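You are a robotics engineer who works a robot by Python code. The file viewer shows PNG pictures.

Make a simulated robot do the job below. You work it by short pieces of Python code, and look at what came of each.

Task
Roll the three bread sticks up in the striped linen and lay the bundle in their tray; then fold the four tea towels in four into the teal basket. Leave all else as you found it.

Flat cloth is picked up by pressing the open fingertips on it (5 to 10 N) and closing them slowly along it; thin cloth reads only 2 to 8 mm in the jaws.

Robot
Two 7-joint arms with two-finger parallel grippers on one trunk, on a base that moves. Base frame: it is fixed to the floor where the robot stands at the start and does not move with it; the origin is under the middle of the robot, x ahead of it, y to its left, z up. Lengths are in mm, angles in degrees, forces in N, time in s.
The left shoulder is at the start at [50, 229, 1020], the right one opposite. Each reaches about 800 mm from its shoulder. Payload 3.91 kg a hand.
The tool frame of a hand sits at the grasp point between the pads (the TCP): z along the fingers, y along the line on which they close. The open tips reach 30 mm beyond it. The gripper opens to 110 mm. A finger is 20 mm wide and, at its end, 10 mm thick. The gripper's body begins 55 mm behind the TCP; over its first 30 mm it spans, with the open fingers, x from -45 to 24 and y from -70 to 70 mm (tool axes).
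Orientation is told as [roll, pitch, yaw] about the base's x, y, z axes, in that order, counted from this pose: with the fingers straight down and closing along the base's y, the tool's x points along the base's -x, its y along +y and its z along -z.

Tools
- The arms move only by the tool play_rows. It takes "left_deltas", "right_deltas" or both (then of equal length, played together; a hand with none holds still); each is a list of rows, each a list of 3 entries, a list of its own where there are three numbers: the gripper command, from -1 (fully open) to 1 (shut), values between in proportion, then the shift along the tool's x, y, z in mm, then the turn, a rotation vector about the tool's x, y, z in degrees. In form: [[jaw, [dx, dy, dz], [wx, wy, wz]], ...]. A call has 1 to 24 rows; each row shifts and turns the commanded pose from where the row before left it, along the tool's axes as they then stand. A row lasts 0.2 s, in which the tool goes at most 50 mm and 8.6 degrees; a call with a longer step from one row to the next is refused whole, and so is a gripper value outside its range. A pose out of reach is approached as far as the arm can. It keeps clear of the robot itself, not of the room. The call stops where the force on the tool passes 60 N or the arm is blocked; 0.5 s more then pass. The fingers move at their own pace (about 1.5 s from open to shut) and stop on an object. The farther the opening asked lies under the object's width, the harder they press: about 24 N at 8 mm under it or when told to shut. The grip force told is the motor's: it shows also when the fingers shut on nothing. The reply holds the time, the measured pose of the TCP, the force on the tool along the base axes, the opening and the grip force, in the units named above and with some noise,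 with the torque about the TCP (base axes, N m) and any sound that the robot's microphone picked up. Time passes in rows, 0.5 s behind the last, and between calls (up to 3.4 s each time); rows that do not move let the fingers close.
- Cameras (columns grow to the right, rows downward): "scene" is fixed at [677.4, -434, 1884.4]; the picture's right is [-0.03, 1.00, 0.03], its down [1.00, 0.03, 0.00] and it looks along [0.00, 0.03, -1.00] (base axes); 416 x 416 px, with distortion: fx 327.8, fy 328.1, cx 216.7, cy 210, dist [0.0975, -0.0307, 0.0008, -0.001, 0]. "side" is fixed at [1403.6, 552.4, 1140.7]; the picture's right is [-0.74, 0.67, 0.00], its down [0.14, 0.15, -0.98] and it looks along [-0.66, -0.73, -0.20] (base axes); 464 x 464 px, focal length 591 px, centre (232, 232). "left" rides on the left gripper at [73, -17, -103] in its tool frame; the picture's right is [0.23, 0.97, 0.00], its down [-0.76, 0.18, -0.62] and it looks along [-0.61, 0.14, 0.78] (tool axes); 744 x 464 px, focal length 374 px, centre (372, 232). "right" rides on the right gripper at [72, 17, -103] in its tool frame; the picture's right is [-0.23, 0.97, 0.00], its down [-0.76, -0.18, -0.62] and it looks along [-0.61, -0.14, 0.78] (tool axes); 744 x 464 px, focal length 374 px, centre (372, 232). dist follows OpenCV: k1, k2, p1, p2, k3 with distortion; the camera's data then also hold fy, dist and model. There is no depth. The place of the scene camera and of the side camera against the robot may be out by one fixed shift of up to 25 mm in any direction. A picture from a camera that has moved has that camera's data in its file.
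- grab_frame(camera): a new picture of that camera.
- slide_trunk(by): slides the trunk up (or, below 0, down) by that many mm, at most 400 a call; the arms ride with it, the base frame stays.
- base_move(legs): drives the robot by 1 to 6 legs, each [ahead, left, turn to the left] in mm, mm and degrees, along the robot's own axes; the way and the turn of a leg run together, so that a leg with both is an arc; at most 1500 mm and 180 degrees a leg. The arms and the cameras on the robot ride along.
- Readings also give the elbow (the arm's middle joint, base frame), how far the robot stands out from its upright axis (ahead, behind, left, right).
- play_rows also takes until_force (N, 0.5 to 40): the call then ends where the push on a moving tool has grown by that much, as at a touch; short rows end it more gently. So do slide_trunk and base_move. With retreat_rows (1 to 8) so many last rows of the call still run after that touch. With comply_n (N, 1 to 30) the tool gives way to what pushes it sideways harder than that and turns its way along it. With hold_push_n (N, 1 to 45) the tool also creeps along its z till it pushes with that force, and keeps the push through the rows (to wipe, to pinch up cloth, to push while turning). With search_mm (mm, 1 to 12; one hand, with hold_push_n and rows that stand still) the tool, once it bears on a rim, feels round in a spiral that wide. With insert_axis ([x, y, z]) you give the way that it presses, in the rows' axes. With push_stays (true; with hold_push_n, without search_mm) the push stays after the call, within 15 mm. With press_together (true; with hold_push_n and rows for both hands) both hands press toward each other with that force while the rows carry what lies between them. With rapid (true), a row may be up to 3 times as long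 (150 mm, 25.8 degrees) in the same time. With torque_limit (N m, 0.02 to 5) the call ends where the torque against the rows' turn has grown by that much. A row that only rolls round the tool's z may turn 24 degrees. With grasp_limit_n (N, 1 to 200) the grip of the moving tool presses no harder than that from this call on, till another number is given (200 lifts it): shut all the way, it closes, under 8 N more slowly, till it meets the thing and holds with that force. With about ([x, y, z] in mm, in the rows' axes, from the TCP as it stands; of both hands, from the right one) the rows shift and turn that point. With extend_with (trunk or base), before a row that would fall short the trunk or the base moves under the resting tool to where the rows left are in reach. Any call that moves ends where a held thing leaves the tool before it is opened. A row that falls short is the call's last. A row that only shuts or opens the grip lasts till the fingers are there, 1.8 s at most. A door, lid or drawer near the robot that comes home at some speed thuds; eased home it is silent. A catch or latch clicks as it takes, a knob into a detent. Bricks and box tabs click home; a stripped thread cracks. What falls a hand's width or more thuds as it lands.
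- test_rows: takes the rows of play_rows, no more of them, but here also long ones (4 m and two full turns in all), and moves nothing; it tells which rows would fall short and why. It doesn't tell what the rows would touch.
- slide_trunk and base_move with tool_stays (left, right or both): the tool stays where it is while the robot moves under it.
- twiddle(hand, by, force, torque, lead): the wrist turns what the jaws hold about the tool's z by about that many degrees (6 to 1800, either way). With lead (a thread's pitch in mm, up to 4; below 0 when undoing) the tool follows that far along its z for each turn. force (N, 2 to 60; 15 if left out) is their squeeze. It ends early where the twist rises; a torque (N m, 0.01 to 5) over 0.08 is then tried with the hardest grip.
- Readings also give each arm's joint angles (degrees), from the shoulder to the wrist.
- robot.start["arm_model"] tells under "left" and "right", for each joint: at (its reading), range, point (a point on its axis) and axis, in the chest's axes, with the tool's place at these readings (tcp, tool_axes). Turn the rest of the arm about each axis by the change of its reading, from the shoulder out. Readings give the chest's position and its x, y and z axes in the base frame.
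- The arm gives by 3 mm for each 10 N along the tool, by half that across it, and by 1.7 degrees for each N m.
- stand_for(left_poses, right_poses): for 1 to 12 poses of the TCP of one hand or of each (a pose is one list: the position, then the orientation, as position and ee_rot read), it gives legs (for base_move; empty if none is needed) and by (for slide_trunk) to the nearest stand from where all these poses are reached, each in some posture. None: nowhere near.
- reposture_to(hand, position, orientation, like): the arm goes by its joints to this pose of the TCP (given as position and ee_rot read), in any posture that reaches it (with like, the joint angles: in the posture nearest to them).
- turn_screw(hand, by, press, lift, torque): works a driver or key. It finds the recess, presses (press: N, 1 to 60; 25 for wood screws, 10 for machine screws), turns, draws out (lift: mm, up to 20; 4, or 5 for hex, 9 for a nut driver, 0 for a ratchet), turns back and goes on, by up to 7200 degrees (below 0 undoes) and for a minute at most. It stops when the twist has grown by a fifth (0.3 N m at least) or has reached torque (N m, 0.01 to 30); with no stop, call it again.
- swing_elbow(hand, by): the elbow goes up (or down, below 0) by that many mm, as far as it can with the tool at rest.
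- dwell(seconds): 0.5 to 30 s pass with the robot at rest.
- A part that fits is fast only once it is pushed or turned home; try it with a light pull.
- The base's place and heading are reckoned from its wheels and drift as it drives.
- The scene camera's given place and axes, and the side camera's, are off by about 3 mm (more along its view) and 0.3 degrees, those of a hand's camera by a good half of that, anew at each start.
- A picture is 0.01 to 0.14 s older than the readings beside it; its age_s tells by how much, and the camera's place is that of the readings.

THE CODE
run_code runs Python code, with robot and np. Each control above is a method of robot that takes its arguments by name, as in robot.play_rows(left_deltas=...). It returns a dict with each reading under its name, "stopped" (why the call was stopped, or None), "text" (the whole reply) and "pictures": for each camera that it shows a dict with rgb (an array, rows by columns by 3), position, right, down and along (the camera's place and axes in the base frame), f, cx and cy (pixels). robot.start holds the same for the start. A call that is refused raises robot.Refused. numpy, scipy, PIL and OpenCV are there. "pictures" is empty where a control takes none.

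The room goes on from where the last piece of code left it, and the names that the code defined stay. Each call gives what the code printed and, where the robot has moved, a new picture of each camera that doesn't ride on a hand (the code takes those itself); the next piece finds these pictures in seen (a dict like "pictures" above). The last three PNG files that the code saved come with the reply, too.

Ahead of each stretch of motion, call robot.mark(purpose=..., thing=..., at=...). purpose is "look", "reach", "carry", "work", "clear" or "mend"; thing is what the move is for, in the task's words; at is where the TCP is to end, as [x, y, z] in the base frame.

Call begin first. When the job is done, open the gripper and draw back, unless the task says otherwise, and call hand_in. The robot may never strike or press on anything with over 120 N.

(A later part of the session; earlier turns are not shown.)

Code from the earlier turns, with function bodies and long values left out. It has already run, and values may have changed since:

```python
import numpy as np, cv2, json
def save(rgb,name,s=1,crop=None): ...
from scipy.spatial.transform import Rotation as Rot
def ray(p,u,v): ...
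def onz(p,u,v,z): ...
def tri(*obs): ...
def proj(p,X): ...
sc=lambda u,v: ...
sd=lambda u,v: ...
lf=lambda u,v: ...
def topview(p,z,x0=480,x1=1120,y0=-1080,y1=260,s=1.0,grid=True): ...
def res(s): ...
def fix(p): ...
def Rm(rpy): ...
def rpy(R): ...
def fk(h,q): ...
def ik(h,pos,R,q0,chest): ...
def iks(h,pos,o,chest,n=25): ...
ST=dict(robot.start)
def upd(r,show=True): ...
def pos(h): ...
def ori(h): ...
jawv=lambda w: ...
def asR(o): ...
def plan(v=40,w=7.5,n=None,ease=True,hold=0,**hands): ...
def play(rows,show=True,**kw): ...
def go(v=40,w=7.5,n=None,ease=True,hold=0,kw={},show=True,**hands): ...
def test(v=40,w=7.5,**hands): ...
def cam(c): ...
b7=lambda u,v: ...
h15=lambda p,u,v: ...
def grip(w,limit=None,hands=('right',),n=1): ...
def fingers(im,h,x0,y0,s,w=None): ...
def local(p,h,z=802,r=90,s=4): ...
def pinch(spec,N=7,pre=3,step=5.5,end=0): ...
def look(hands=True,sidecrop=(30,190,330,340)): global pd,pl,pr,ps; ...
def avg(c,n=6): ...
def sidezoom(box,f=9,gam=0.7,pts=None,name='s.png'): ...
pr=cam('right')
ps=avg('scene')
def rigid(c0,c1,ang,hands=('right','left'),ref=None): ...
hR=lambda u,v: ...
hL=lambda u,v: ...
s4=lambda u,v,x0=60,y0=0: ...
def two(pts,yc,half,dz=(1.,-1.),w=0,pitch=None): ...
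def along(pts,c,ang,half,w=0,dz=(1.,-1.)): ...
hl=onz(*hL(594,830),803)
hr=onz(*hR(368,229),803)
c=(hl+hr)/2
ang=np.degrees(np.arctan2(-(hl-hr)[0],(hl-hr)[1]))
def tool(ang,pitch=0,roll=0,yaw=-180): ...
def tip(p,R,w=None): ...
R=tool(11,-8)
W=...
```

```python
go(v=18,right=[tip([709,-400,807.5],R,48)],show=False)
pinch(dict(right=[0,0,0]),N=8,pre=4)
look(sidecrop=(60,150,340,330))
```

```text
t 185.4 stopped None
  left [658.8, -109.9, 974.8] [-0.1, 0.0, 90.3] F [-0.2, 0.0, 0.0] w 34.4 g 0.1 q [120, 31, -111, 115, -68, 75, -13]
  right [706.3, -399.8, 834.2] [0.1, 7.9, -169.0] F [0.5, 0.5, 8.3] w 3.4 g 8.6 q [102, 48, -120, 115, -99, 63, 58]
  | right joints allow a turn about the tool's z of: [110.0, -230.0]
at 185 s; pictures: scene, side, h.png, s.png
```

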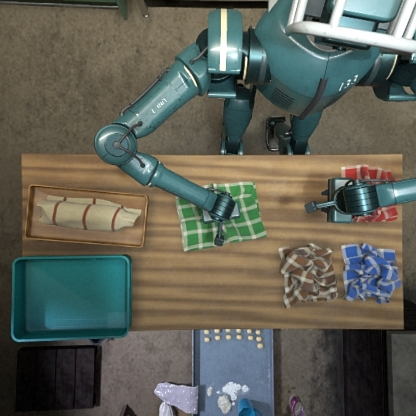

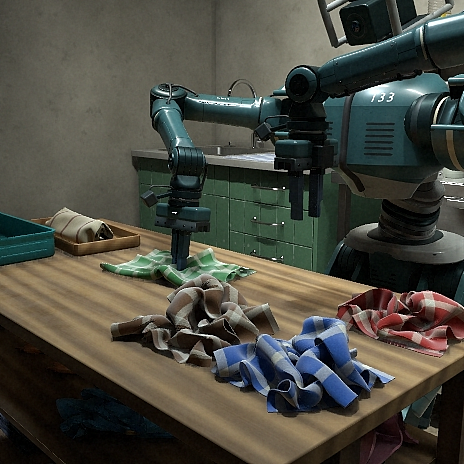

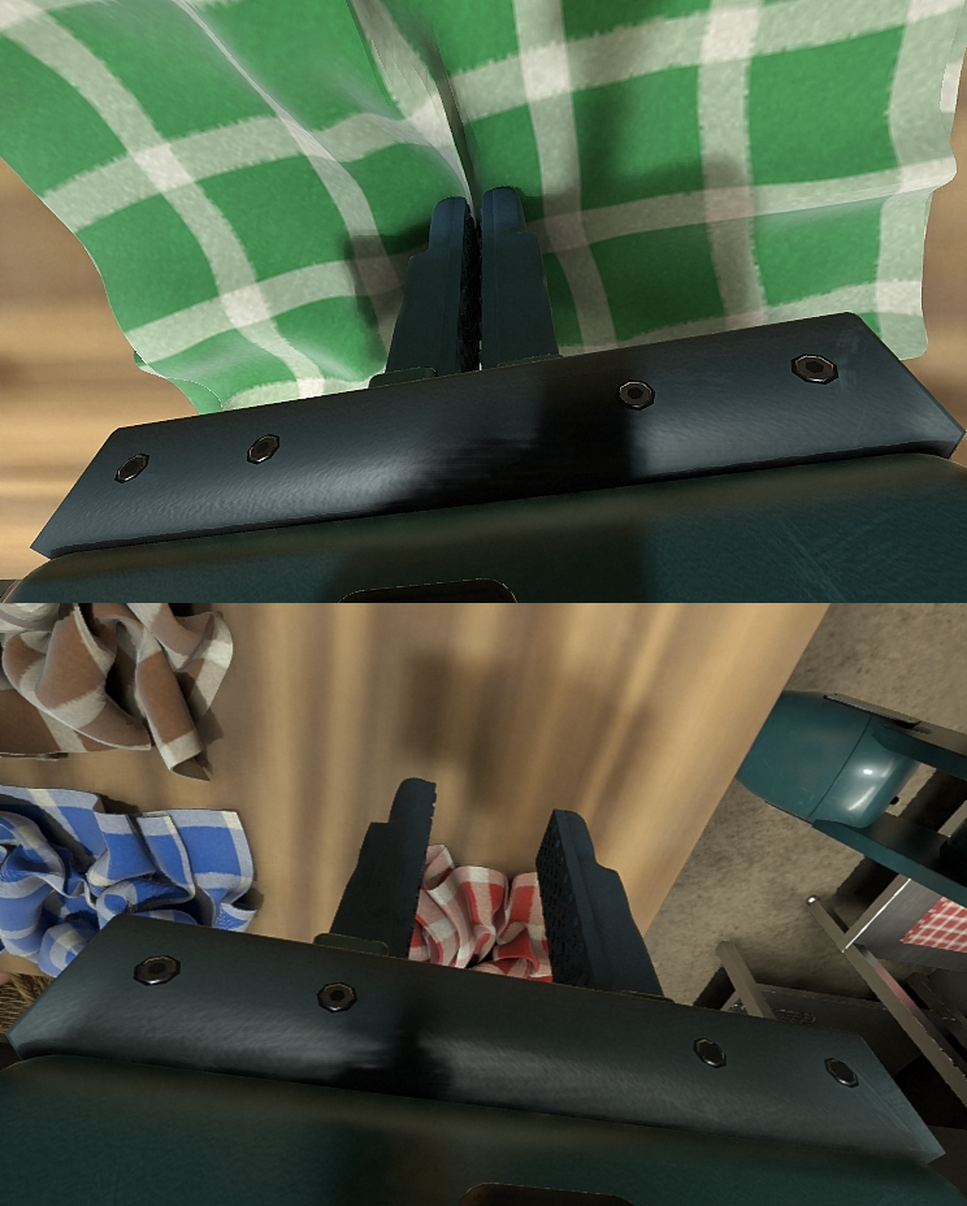

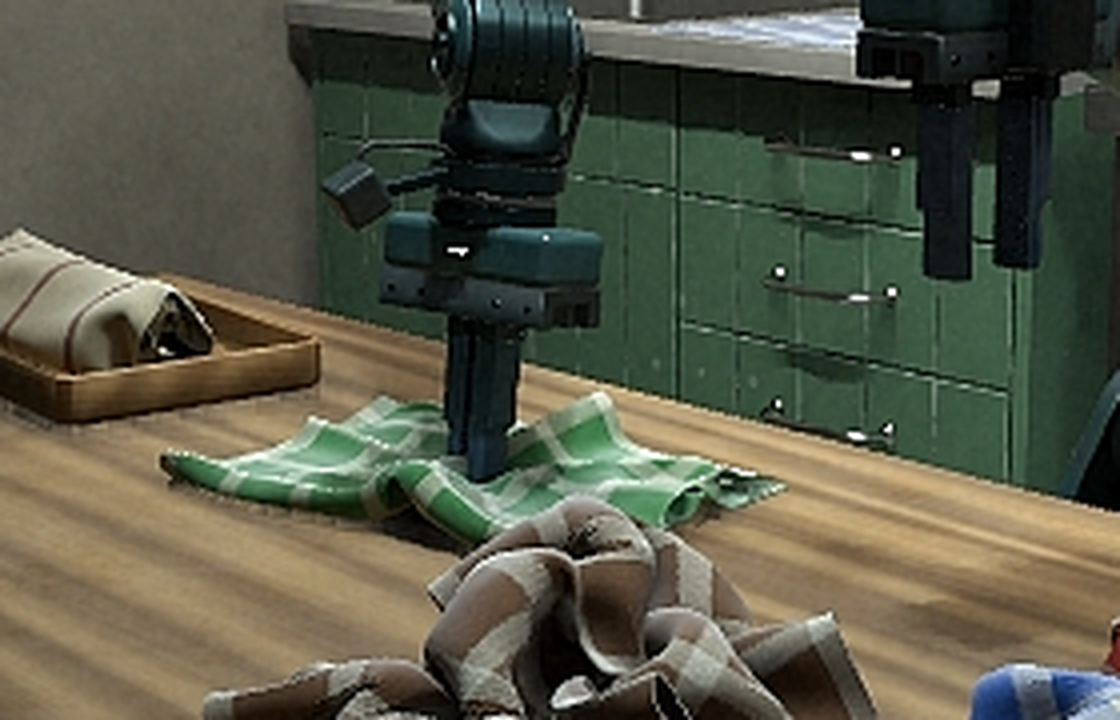

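```python
robot.mark(purpose='carry',thing='green tea towel: second fold by lifting its middle',at=[705,-400,1030])
go(v=14,right=[tip([709,-400,865],R,0)])
look(sidecrop=(60,150,340,330))
```

```text
t 187.1 stopped None
  left [659.2, -110.1, 974.7] [-0.1, 0.0, 90.3] F [-0.2, 0.0, 0.1] w 34.4 g 0.0 q [120, 31, -111, 115, -68, 76, -13]
  right [704.3, -401.5, 891.5] [0.1, 8.0, -168.9] F [0.3, 0.1, -0.5] w 3.3 g 8.5 q [108, 50, -116, 118, -92, 70, 55]
  | right joints allow a turn about the tool's z of: [110.0, -220.0]
at 187 s; pictures: scene, side, h.png, s.png
```

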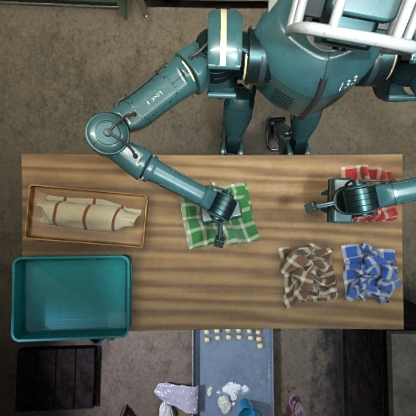

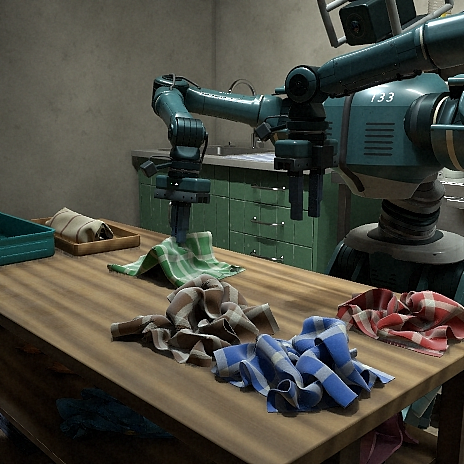

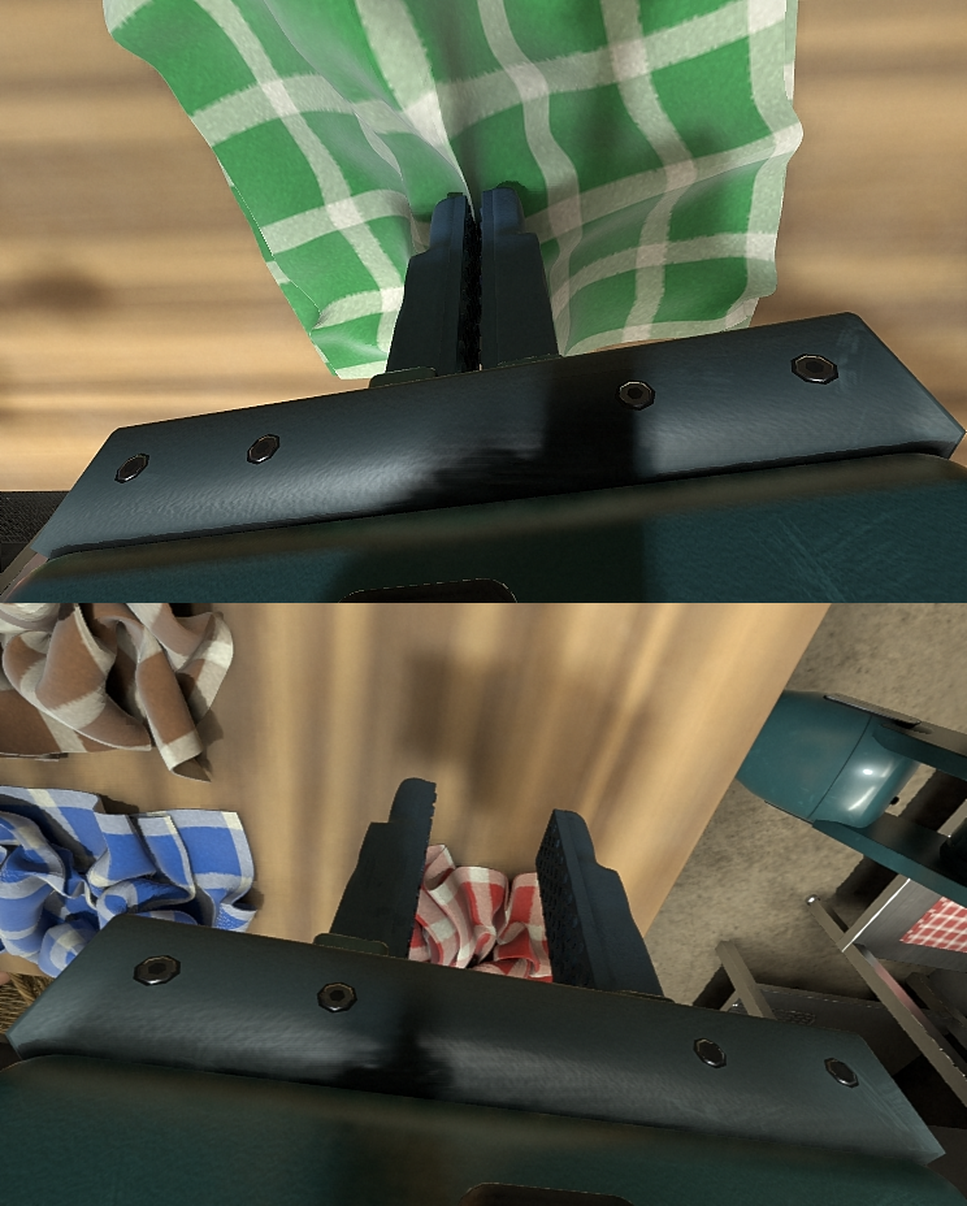

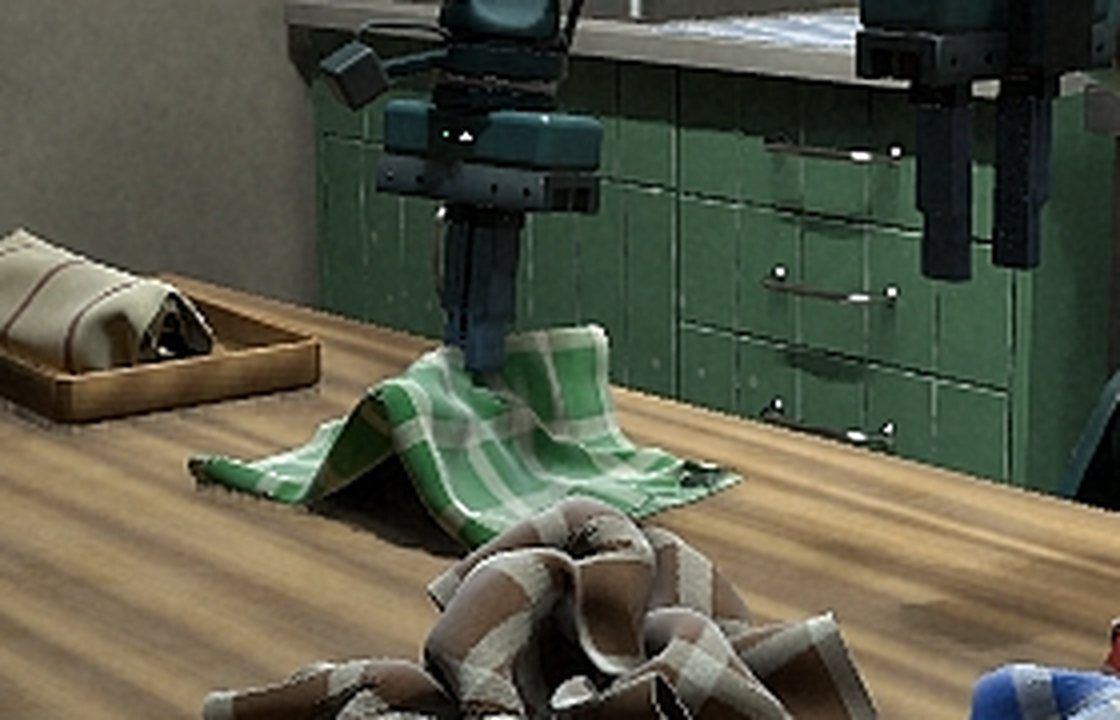

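```python
go(v=20,right=[tip([709,-400,1010],R,0)])
look(sidecrop=(60,80,340,330))
```

```text
t 189.6 stopped None
  left [659.2, -110.1, 974.5] [-0.1, -0.1, 90.3] F [-0.1, 0.0, 0.0] w 34.4 g 0.0 q [120, 31, -111, 115, -68, 76, -13]
  right [705.4, -401.4, 1039.4] [-0.3, 8.0, -169.0] F [0.4, -0.1, -0.7] w 3.3 g 8.7 q [123, 50, -106, 112, -73, 86, 48]
  | right joints allow a turn about the tool's z of: [130.0, -220.0]
at 190 s; pictures: scene, side, h.png, s.png
```

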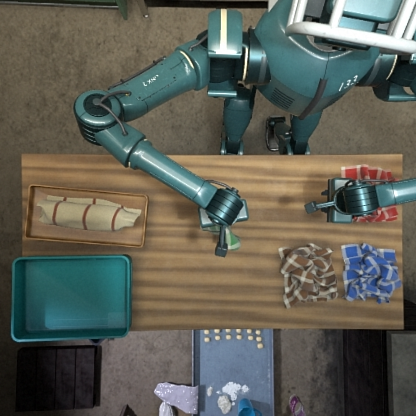

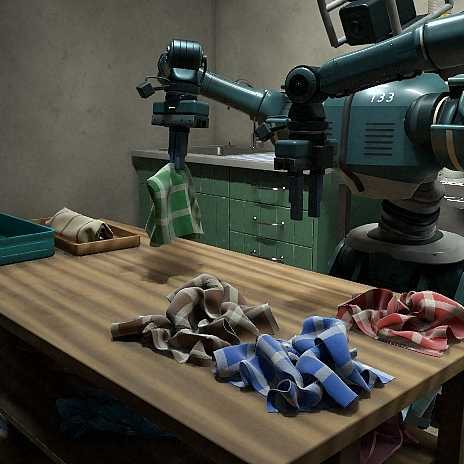

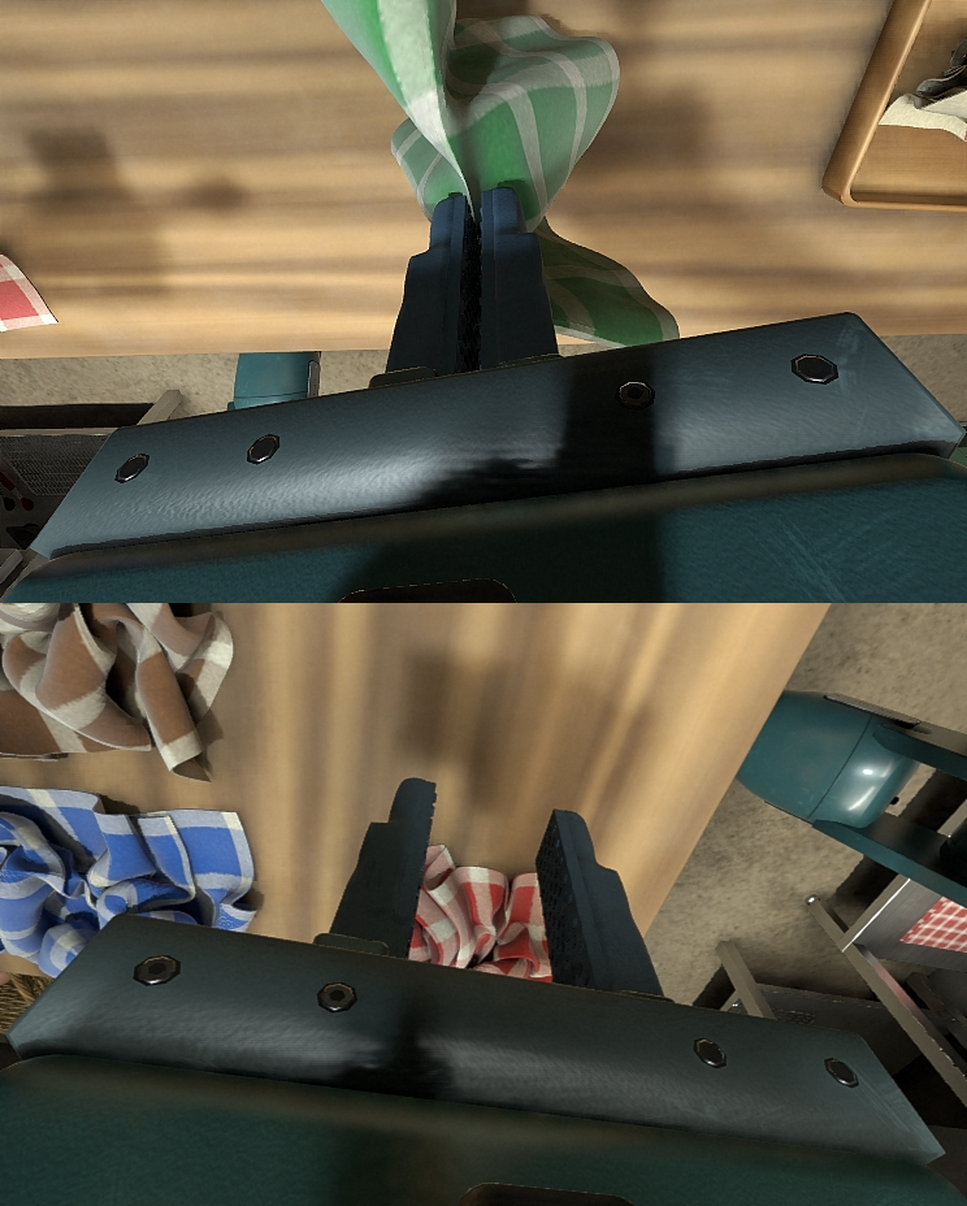

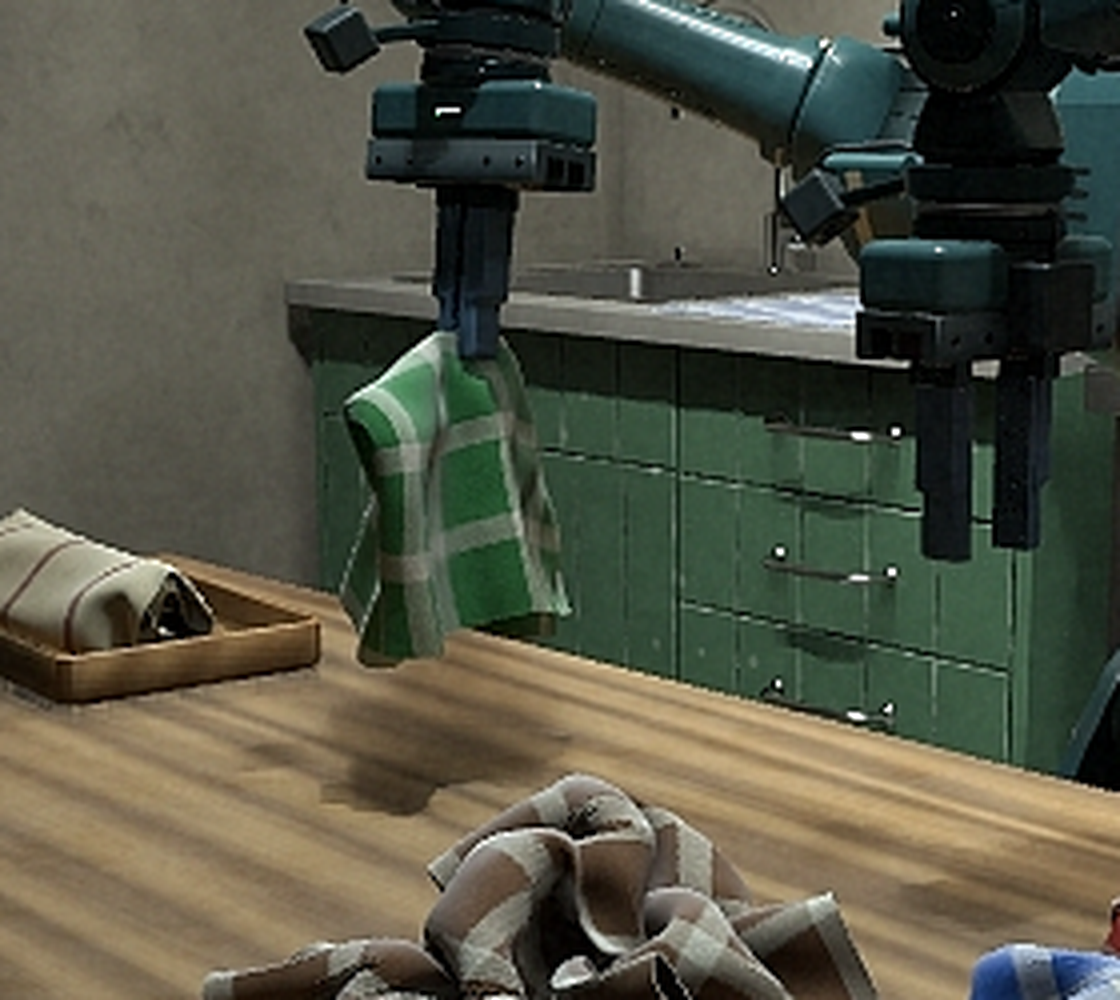

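```python
robot.mark(purpose='carry',thing='green tea towel into the teal basket',at=[950,-950,840])
upd(robot.base_move(legs=[[8,-340,0]],tool_stays='both'));print(ST['robot x, y, heading'])
look(sidecrop=(0,80,280,330))
ps=avg('scene');save(topview(ps,865,780,1130,-1040,-600,3),'top.png')
```

```text
t 197.2 stopped None
  left [658.7, -105.0, 974.7] [-0.2, -0.1, 90.0] F [-0.2, 0.0, 0.2] w 34.4 g 0.1 q [127, 85, -117, 110, -84, 98, -65]
  right [703.7, -396.9, 1039.6] [-0.3, 7.8, -169.2] F [0.3, -0.1, -0.5] w 3.3 g 8.6 q [118, -10, -100, 73, -66, 82, 68]
[288.5, -533.6, -0.5]
at 198 s; pictures: scene, side, h.png, s.png, top.png
```

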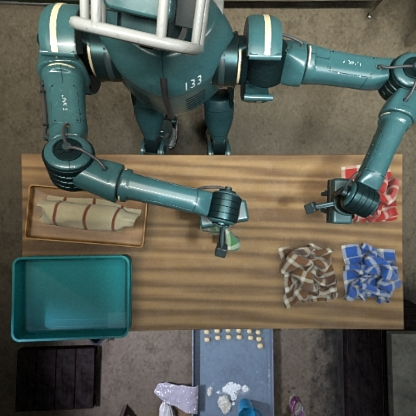

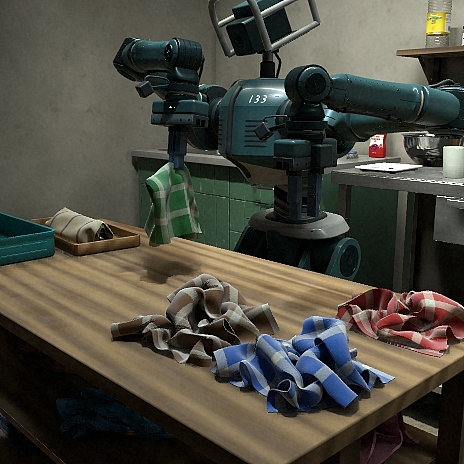

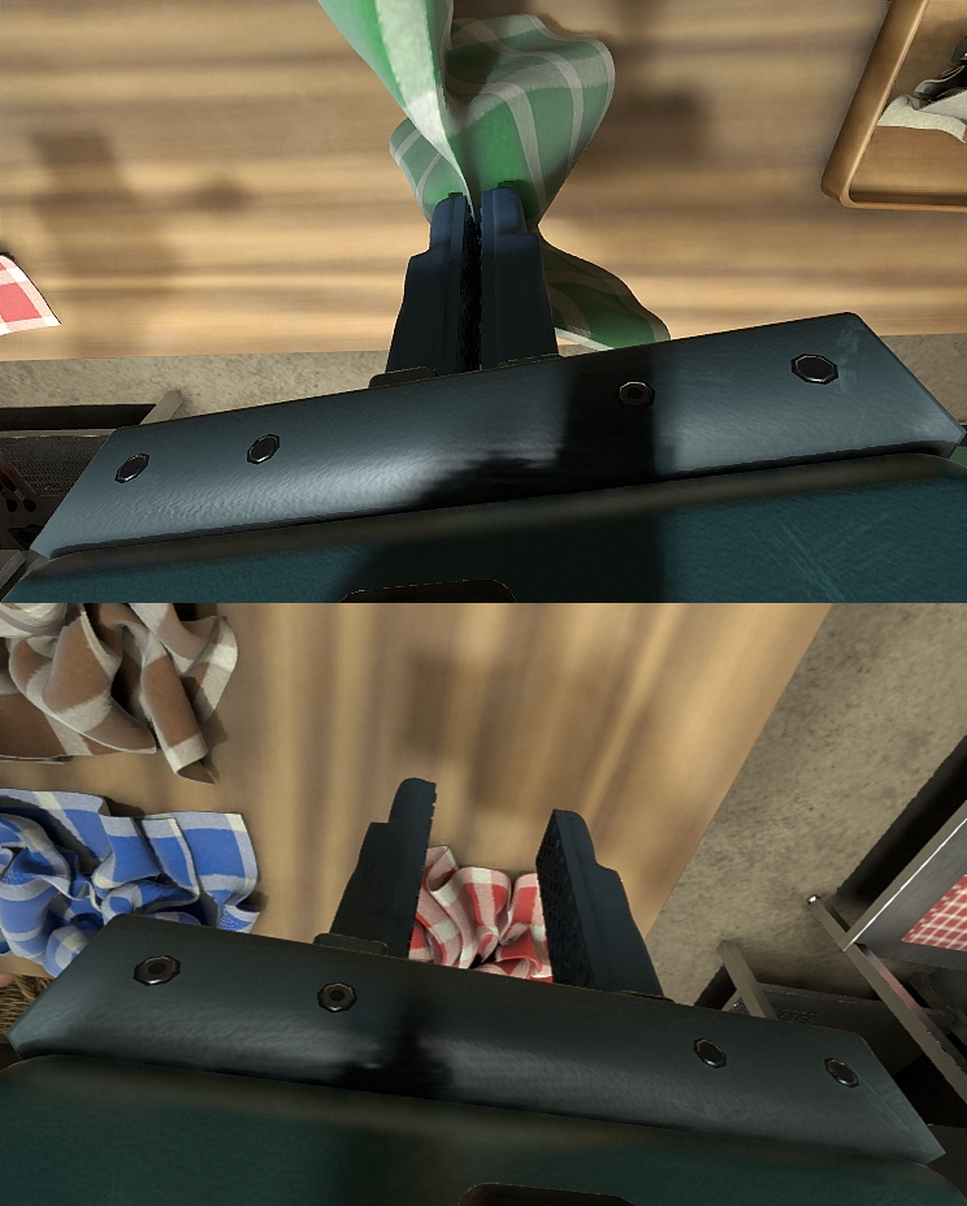

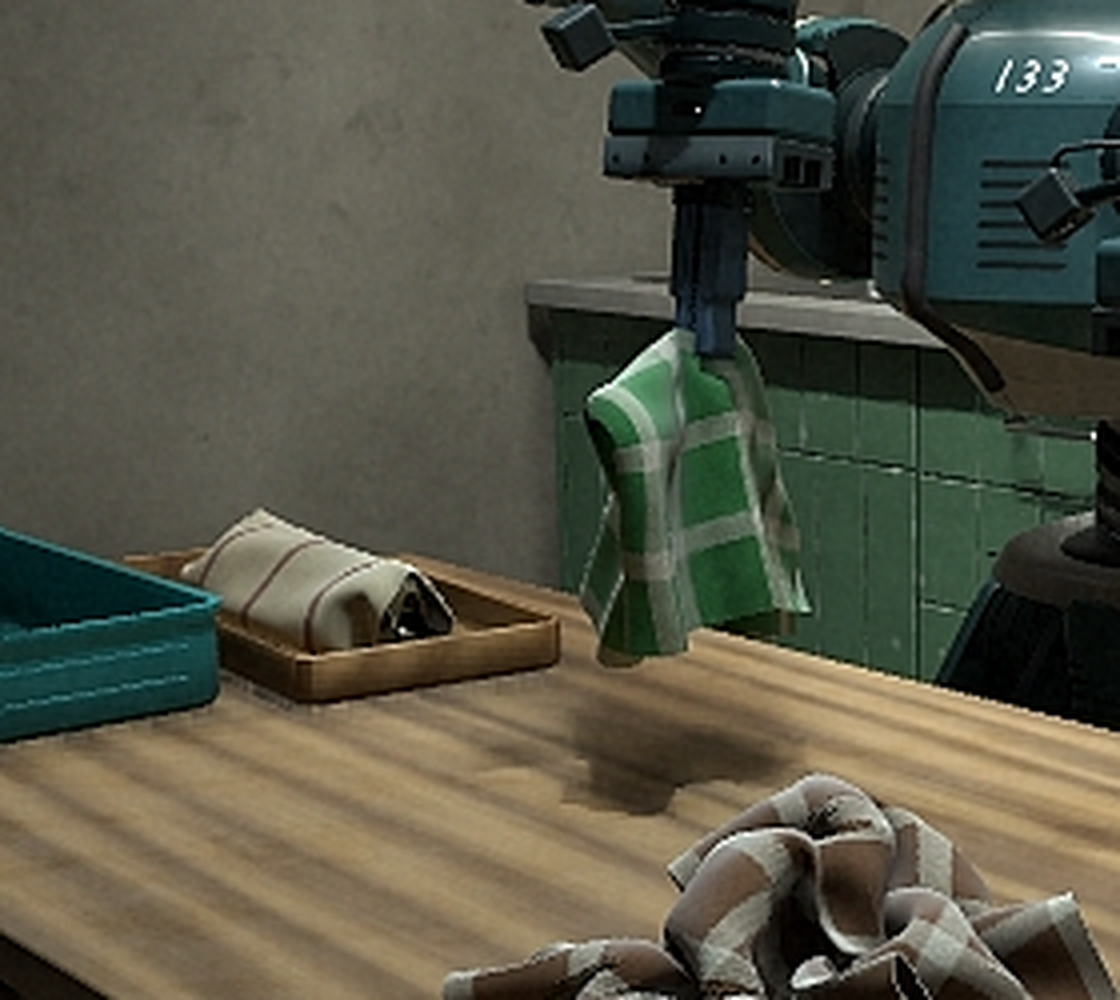

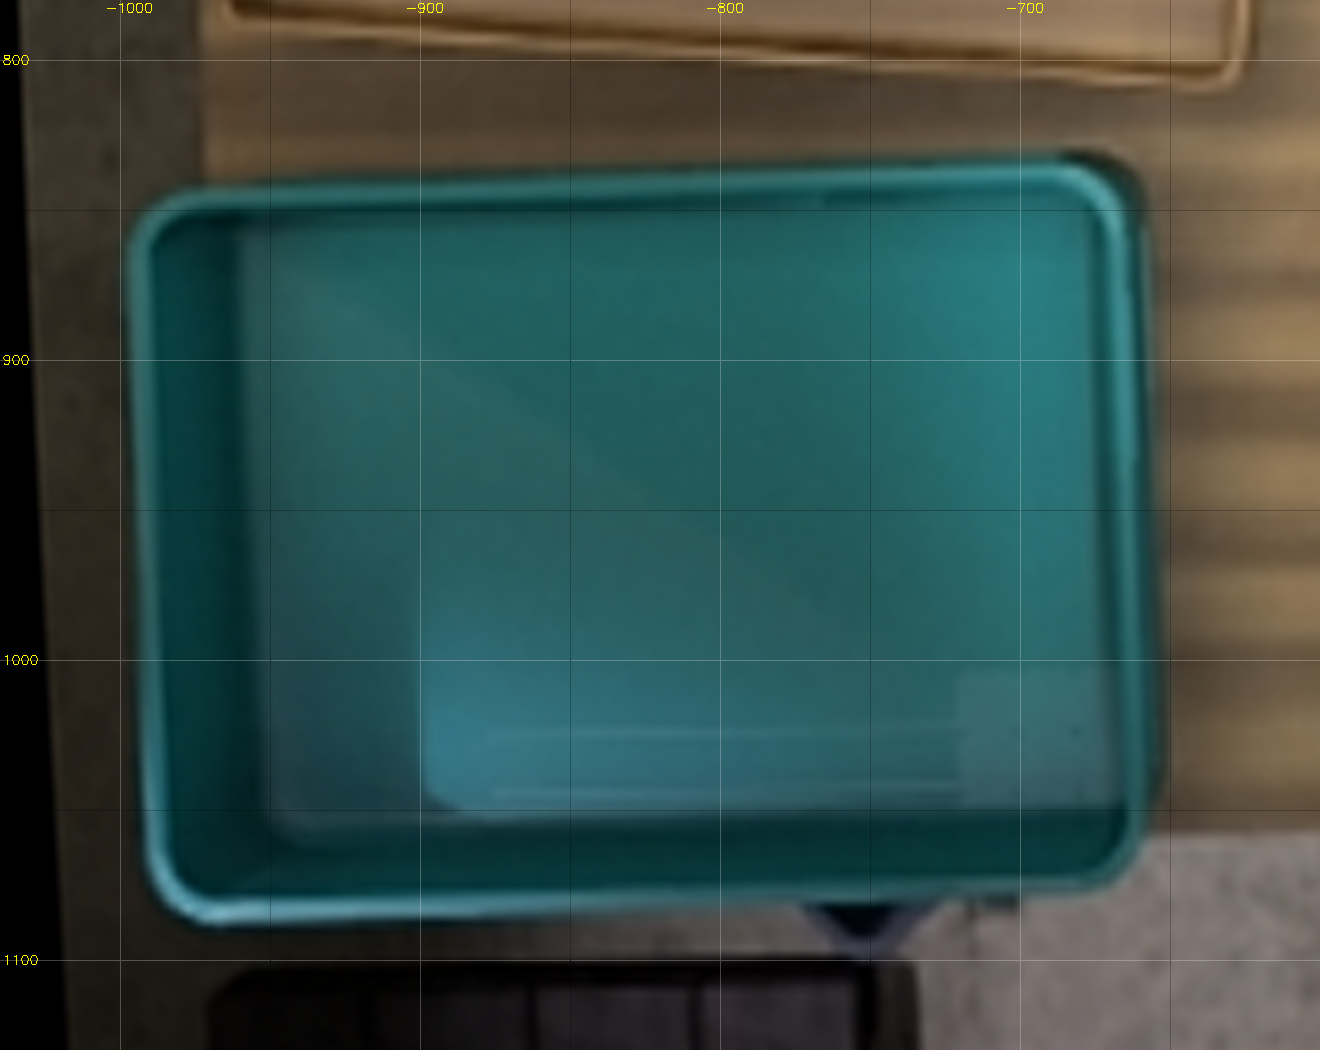

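```python
print('tray corner told',onz(*hR(848,203),831).round(0),' scene (650,-622)')
W=dict(right=[tip([860,-440,1000],tool(-5,-18,12),0),tip([948,-520,950],tool(-15,-22,28),0),tip([956,-600,900],tool(-10,-22,32),0)])
test(v=25,**W)
W2=dict(right=W['right']+[tip([957,-680,886],tool(-3,-22,32),0),tip([959,-790,850],tool(2,-22,25),0),tip([962,-880,822],tool(2,-22,14),0),tip([963,-945,814],tool(2,-22,3),0)])
rows=plan(v=45,**W2);print(len(rows['right_deltas']),robot.test_rows(**rows)['text'])
```

```text
tray corner told [ 645. -630.  831.]  scene (650,-622)
18 rows: every row is in reach
19 every row is in reach
at 198 s; pictures: scene, side
```

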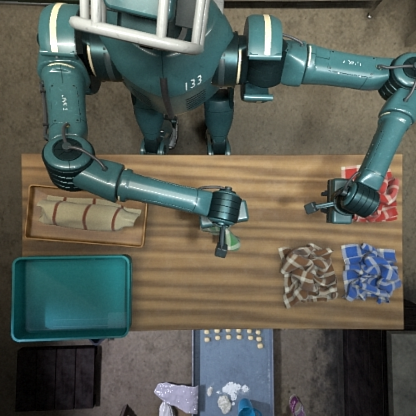

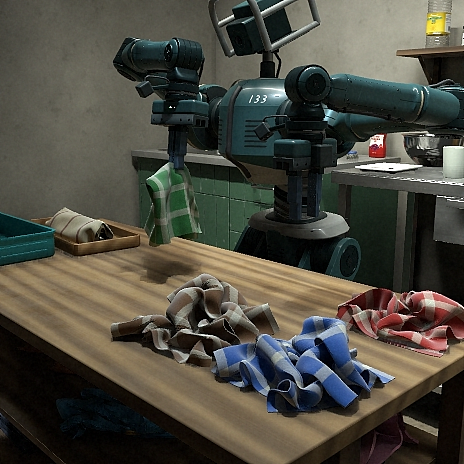

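```python
W=dict(right=[tip([860,-440,1000],tool(-5,-18,12),0),tip([945,-525,950],tool(-15,-22,28),0),tip([952,-610,900],tool(-10,-22,32),0)])
go(v=25,**W)
look(sidecrop=(0,100,200,330))
save(topview(ps,830,780,1130,-1040,-440,2),'top.png')
```

```text
t 201.8 stopped None
  left [658.7, -105.3, 974.7] [-0.2, -0.1, 90.0] F [-0.1, 0.2, 0.0] w 34.4 g 0.0 q [127, 85, -117, 110, -84, 98, -65]
  right [938.2, -622.2, 923.0] [-34.0, 18.5, 157.6] F [0.7, -0.3, 0.0] w 3.3 g 8.2 q [97, 26, -107, 70, -79, 41, 58]
  | right joints allow a turn about the tool's z of: [140.0, -230.0]
at 202 s; pictures: scene, side, h.png, s.png, top.png
```

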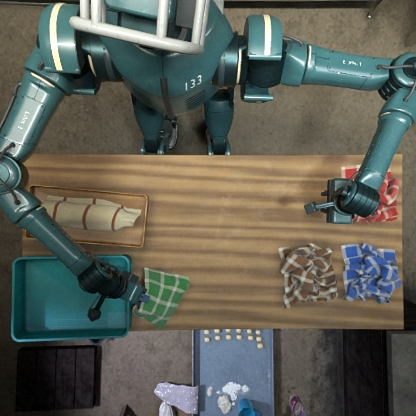

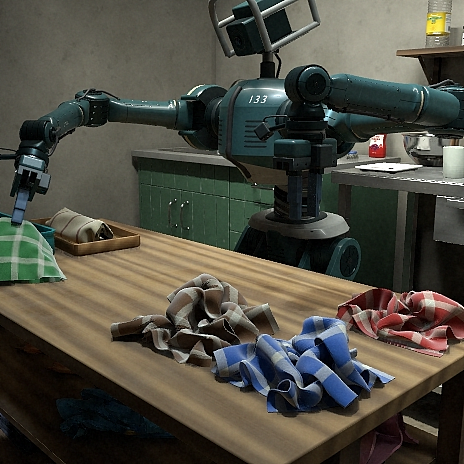

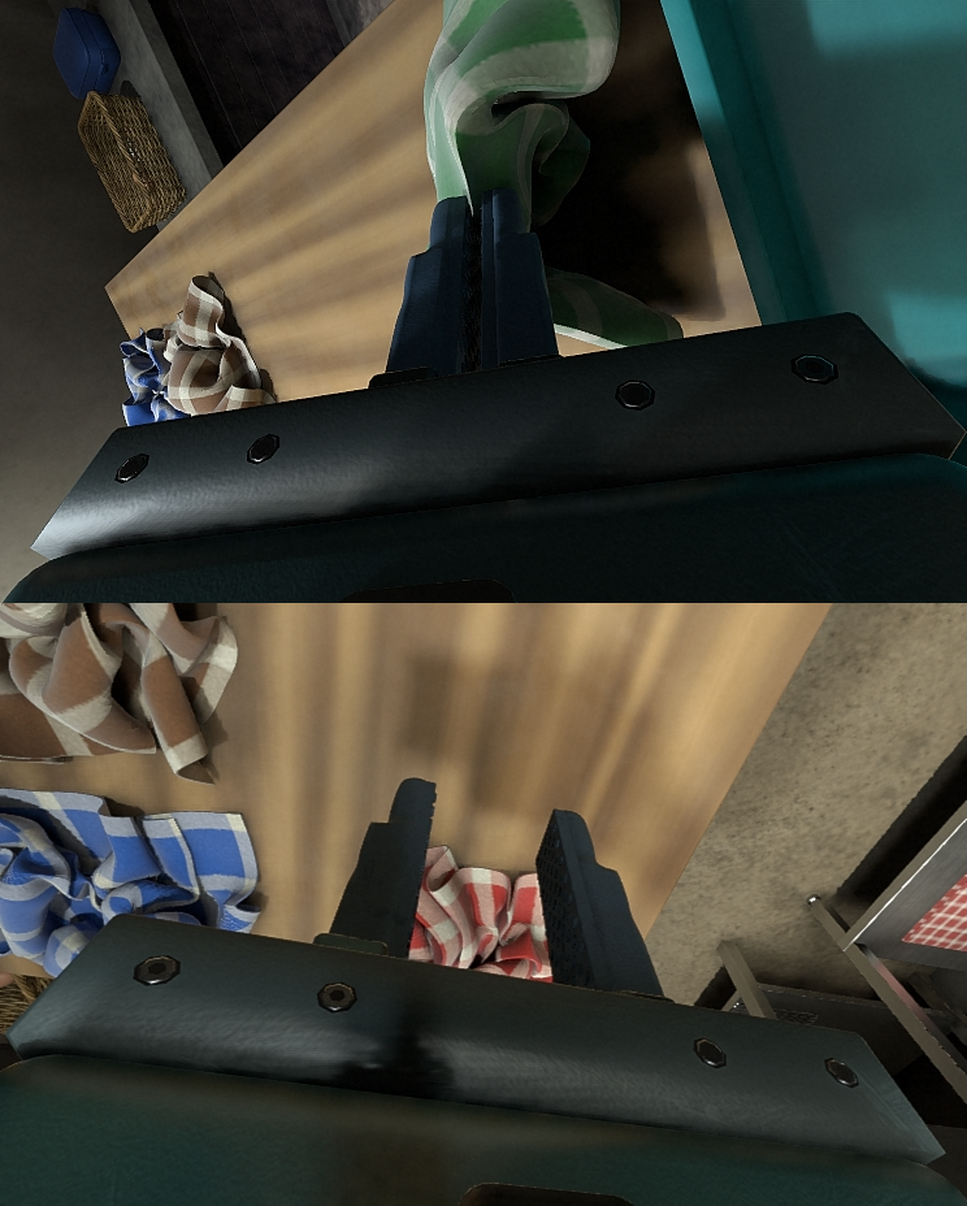

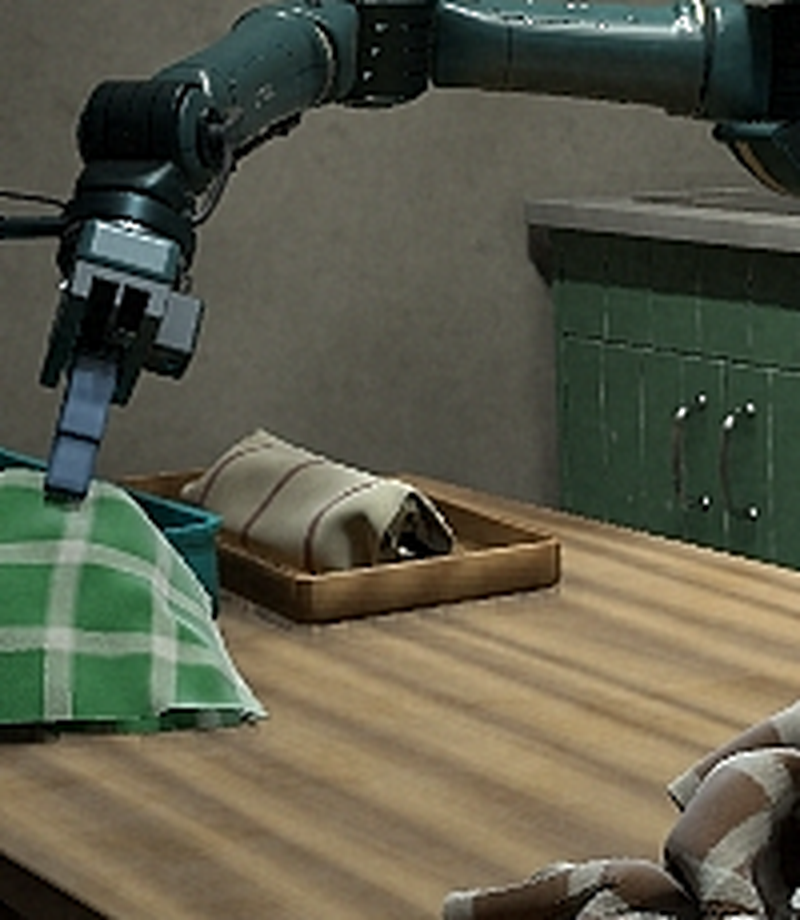

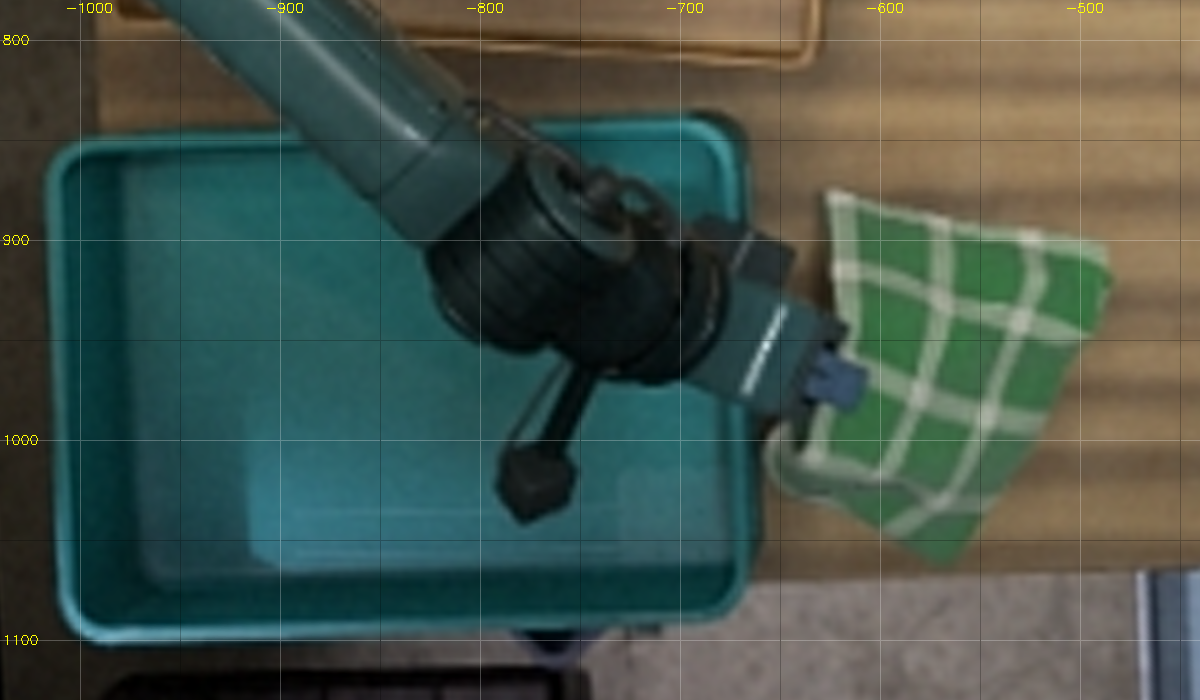

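```python
robot.mark(purpose='mend',thing='green tea towel: lay it flat again, its corners curled under',at=[700,-415,840])
W=dict(right=[tip([935,-565,975],tool(0,-18,12),0),tip([810,-550,1000],tool(0,-10,0),0),tip([708,-565,985],tool(0,-6,-8),0)])
test(v=25,**W);go(v=25,**W)
look(sidecrop=(20,80,300,330))
```

```text
15 rows: every row is in reach
t 205.3 stopped None
  left [658.8, -105.4, 974.8] [-0.2, -0.1, 90.0] F [-0.3, 0.1, 0.0] w 34.4 g 0.1 q [127, 85, -117, 110, -84, 98, -65]
  right [704.5, -562.6, 1014.7] [7.9, 6.2, -178.7] F [0.0, 0.1, -0.6] w 3.1 g 8.3 q [122, 14, -108, 98, -68, 84, 77]
  | right joints allow a turn about the tool's z of: [120.0, -250.0]
at 206 s; pictures: scene, side, h.png, s.png
```

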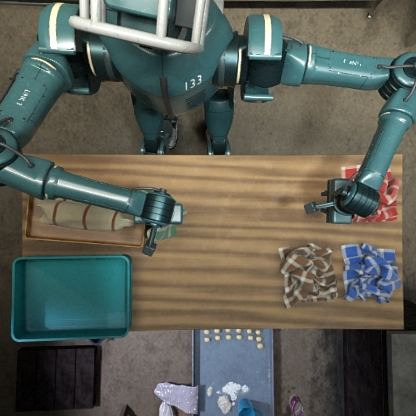

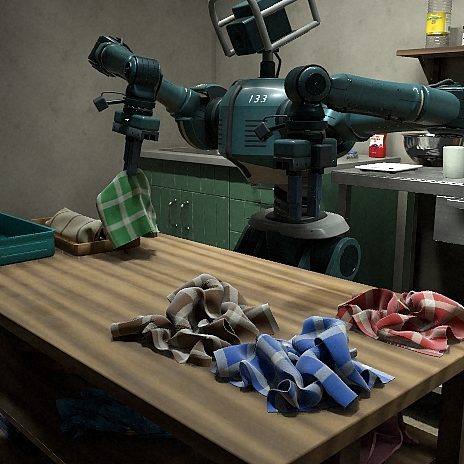

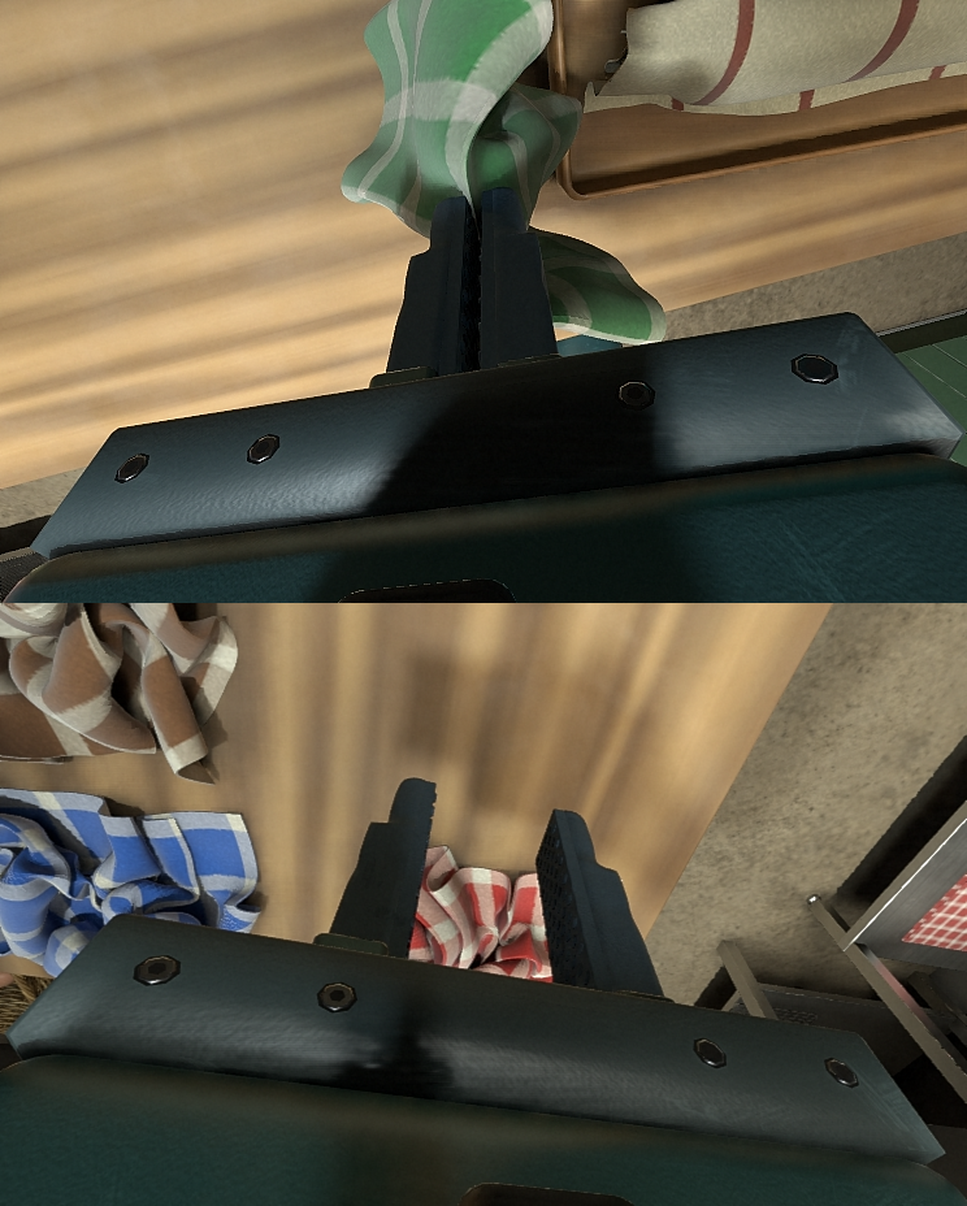

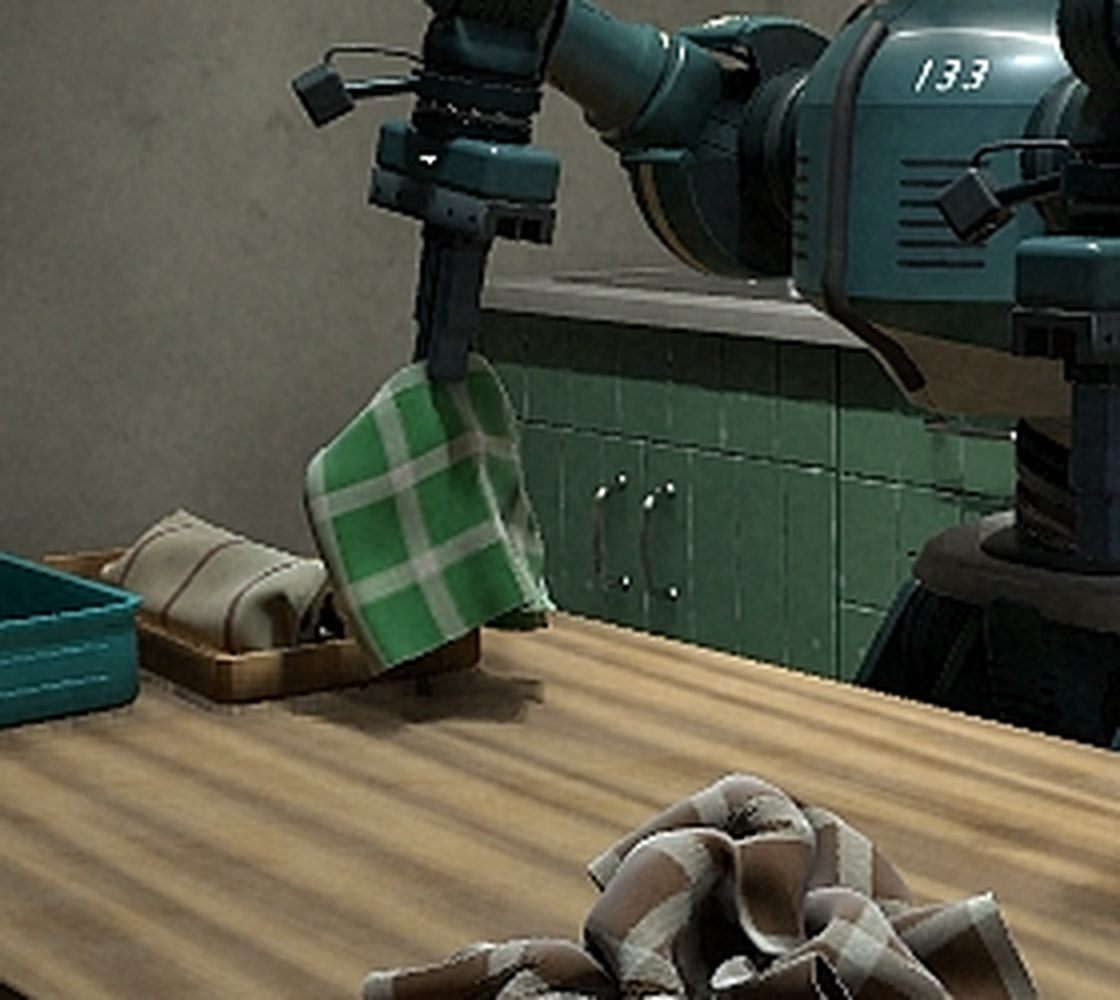

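```python
W=dict(right=[tip([708,-540,960],tool(0,-6,-4),0),tip([708,-478,888],tool(0,-6,-8),0),tip([708,-425,832],tool(0,-6,-22),0),tip([708,-412,814],tool(0,-6,-28),0)])
test(v=18,**W);go(v=18,**W)
look(sidecrop=(40,150,320,330))
save(topview(ps,805,540,860,-640,-300,3),'top.png')
```

```text
16 rows: right hand would fall short: row 15, 16 (row 15: joint 2 at its end (1 is at the shoulder); short by 13.0 mm and 3.0 degrees; no clear posture reaches the last pose from here; it does with the base 71.0 mm ahead and 71.0 to the left; it does with the tool turned by [15.0, 1.0, 1.0] degrees about the base axes; with extend_with the robot looks for a place from which the rows are in reach)
t 210.7 stopped None
  left [658.7, -105.3, 974.6] [-0.2, -0.2, 90.0] F [-0.1, 0.1, -0.2] w 34.4 g 0.1 q [125, 85, -115, 110, -84, 98, -65]
  right [705.5, -410.3, 854.8] [23.4, 5.3, -177.8] F [0.0, 0.6, -0.7] w 3.1 g 8.1 q [78, -23, -90, 55, -113, 109, 75]
  | right hand out of reach, approached as far as the arm can: row 15 (row 15: joint 2 at its end (1 is at the shoulder); short by 13.0 mm and 3.0 degrees)
  | right joints allow a turn about the tool's z of: [90.0, -250.0]
at 211 s; pictures: scene, side, h.png, s.png, top.png
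```

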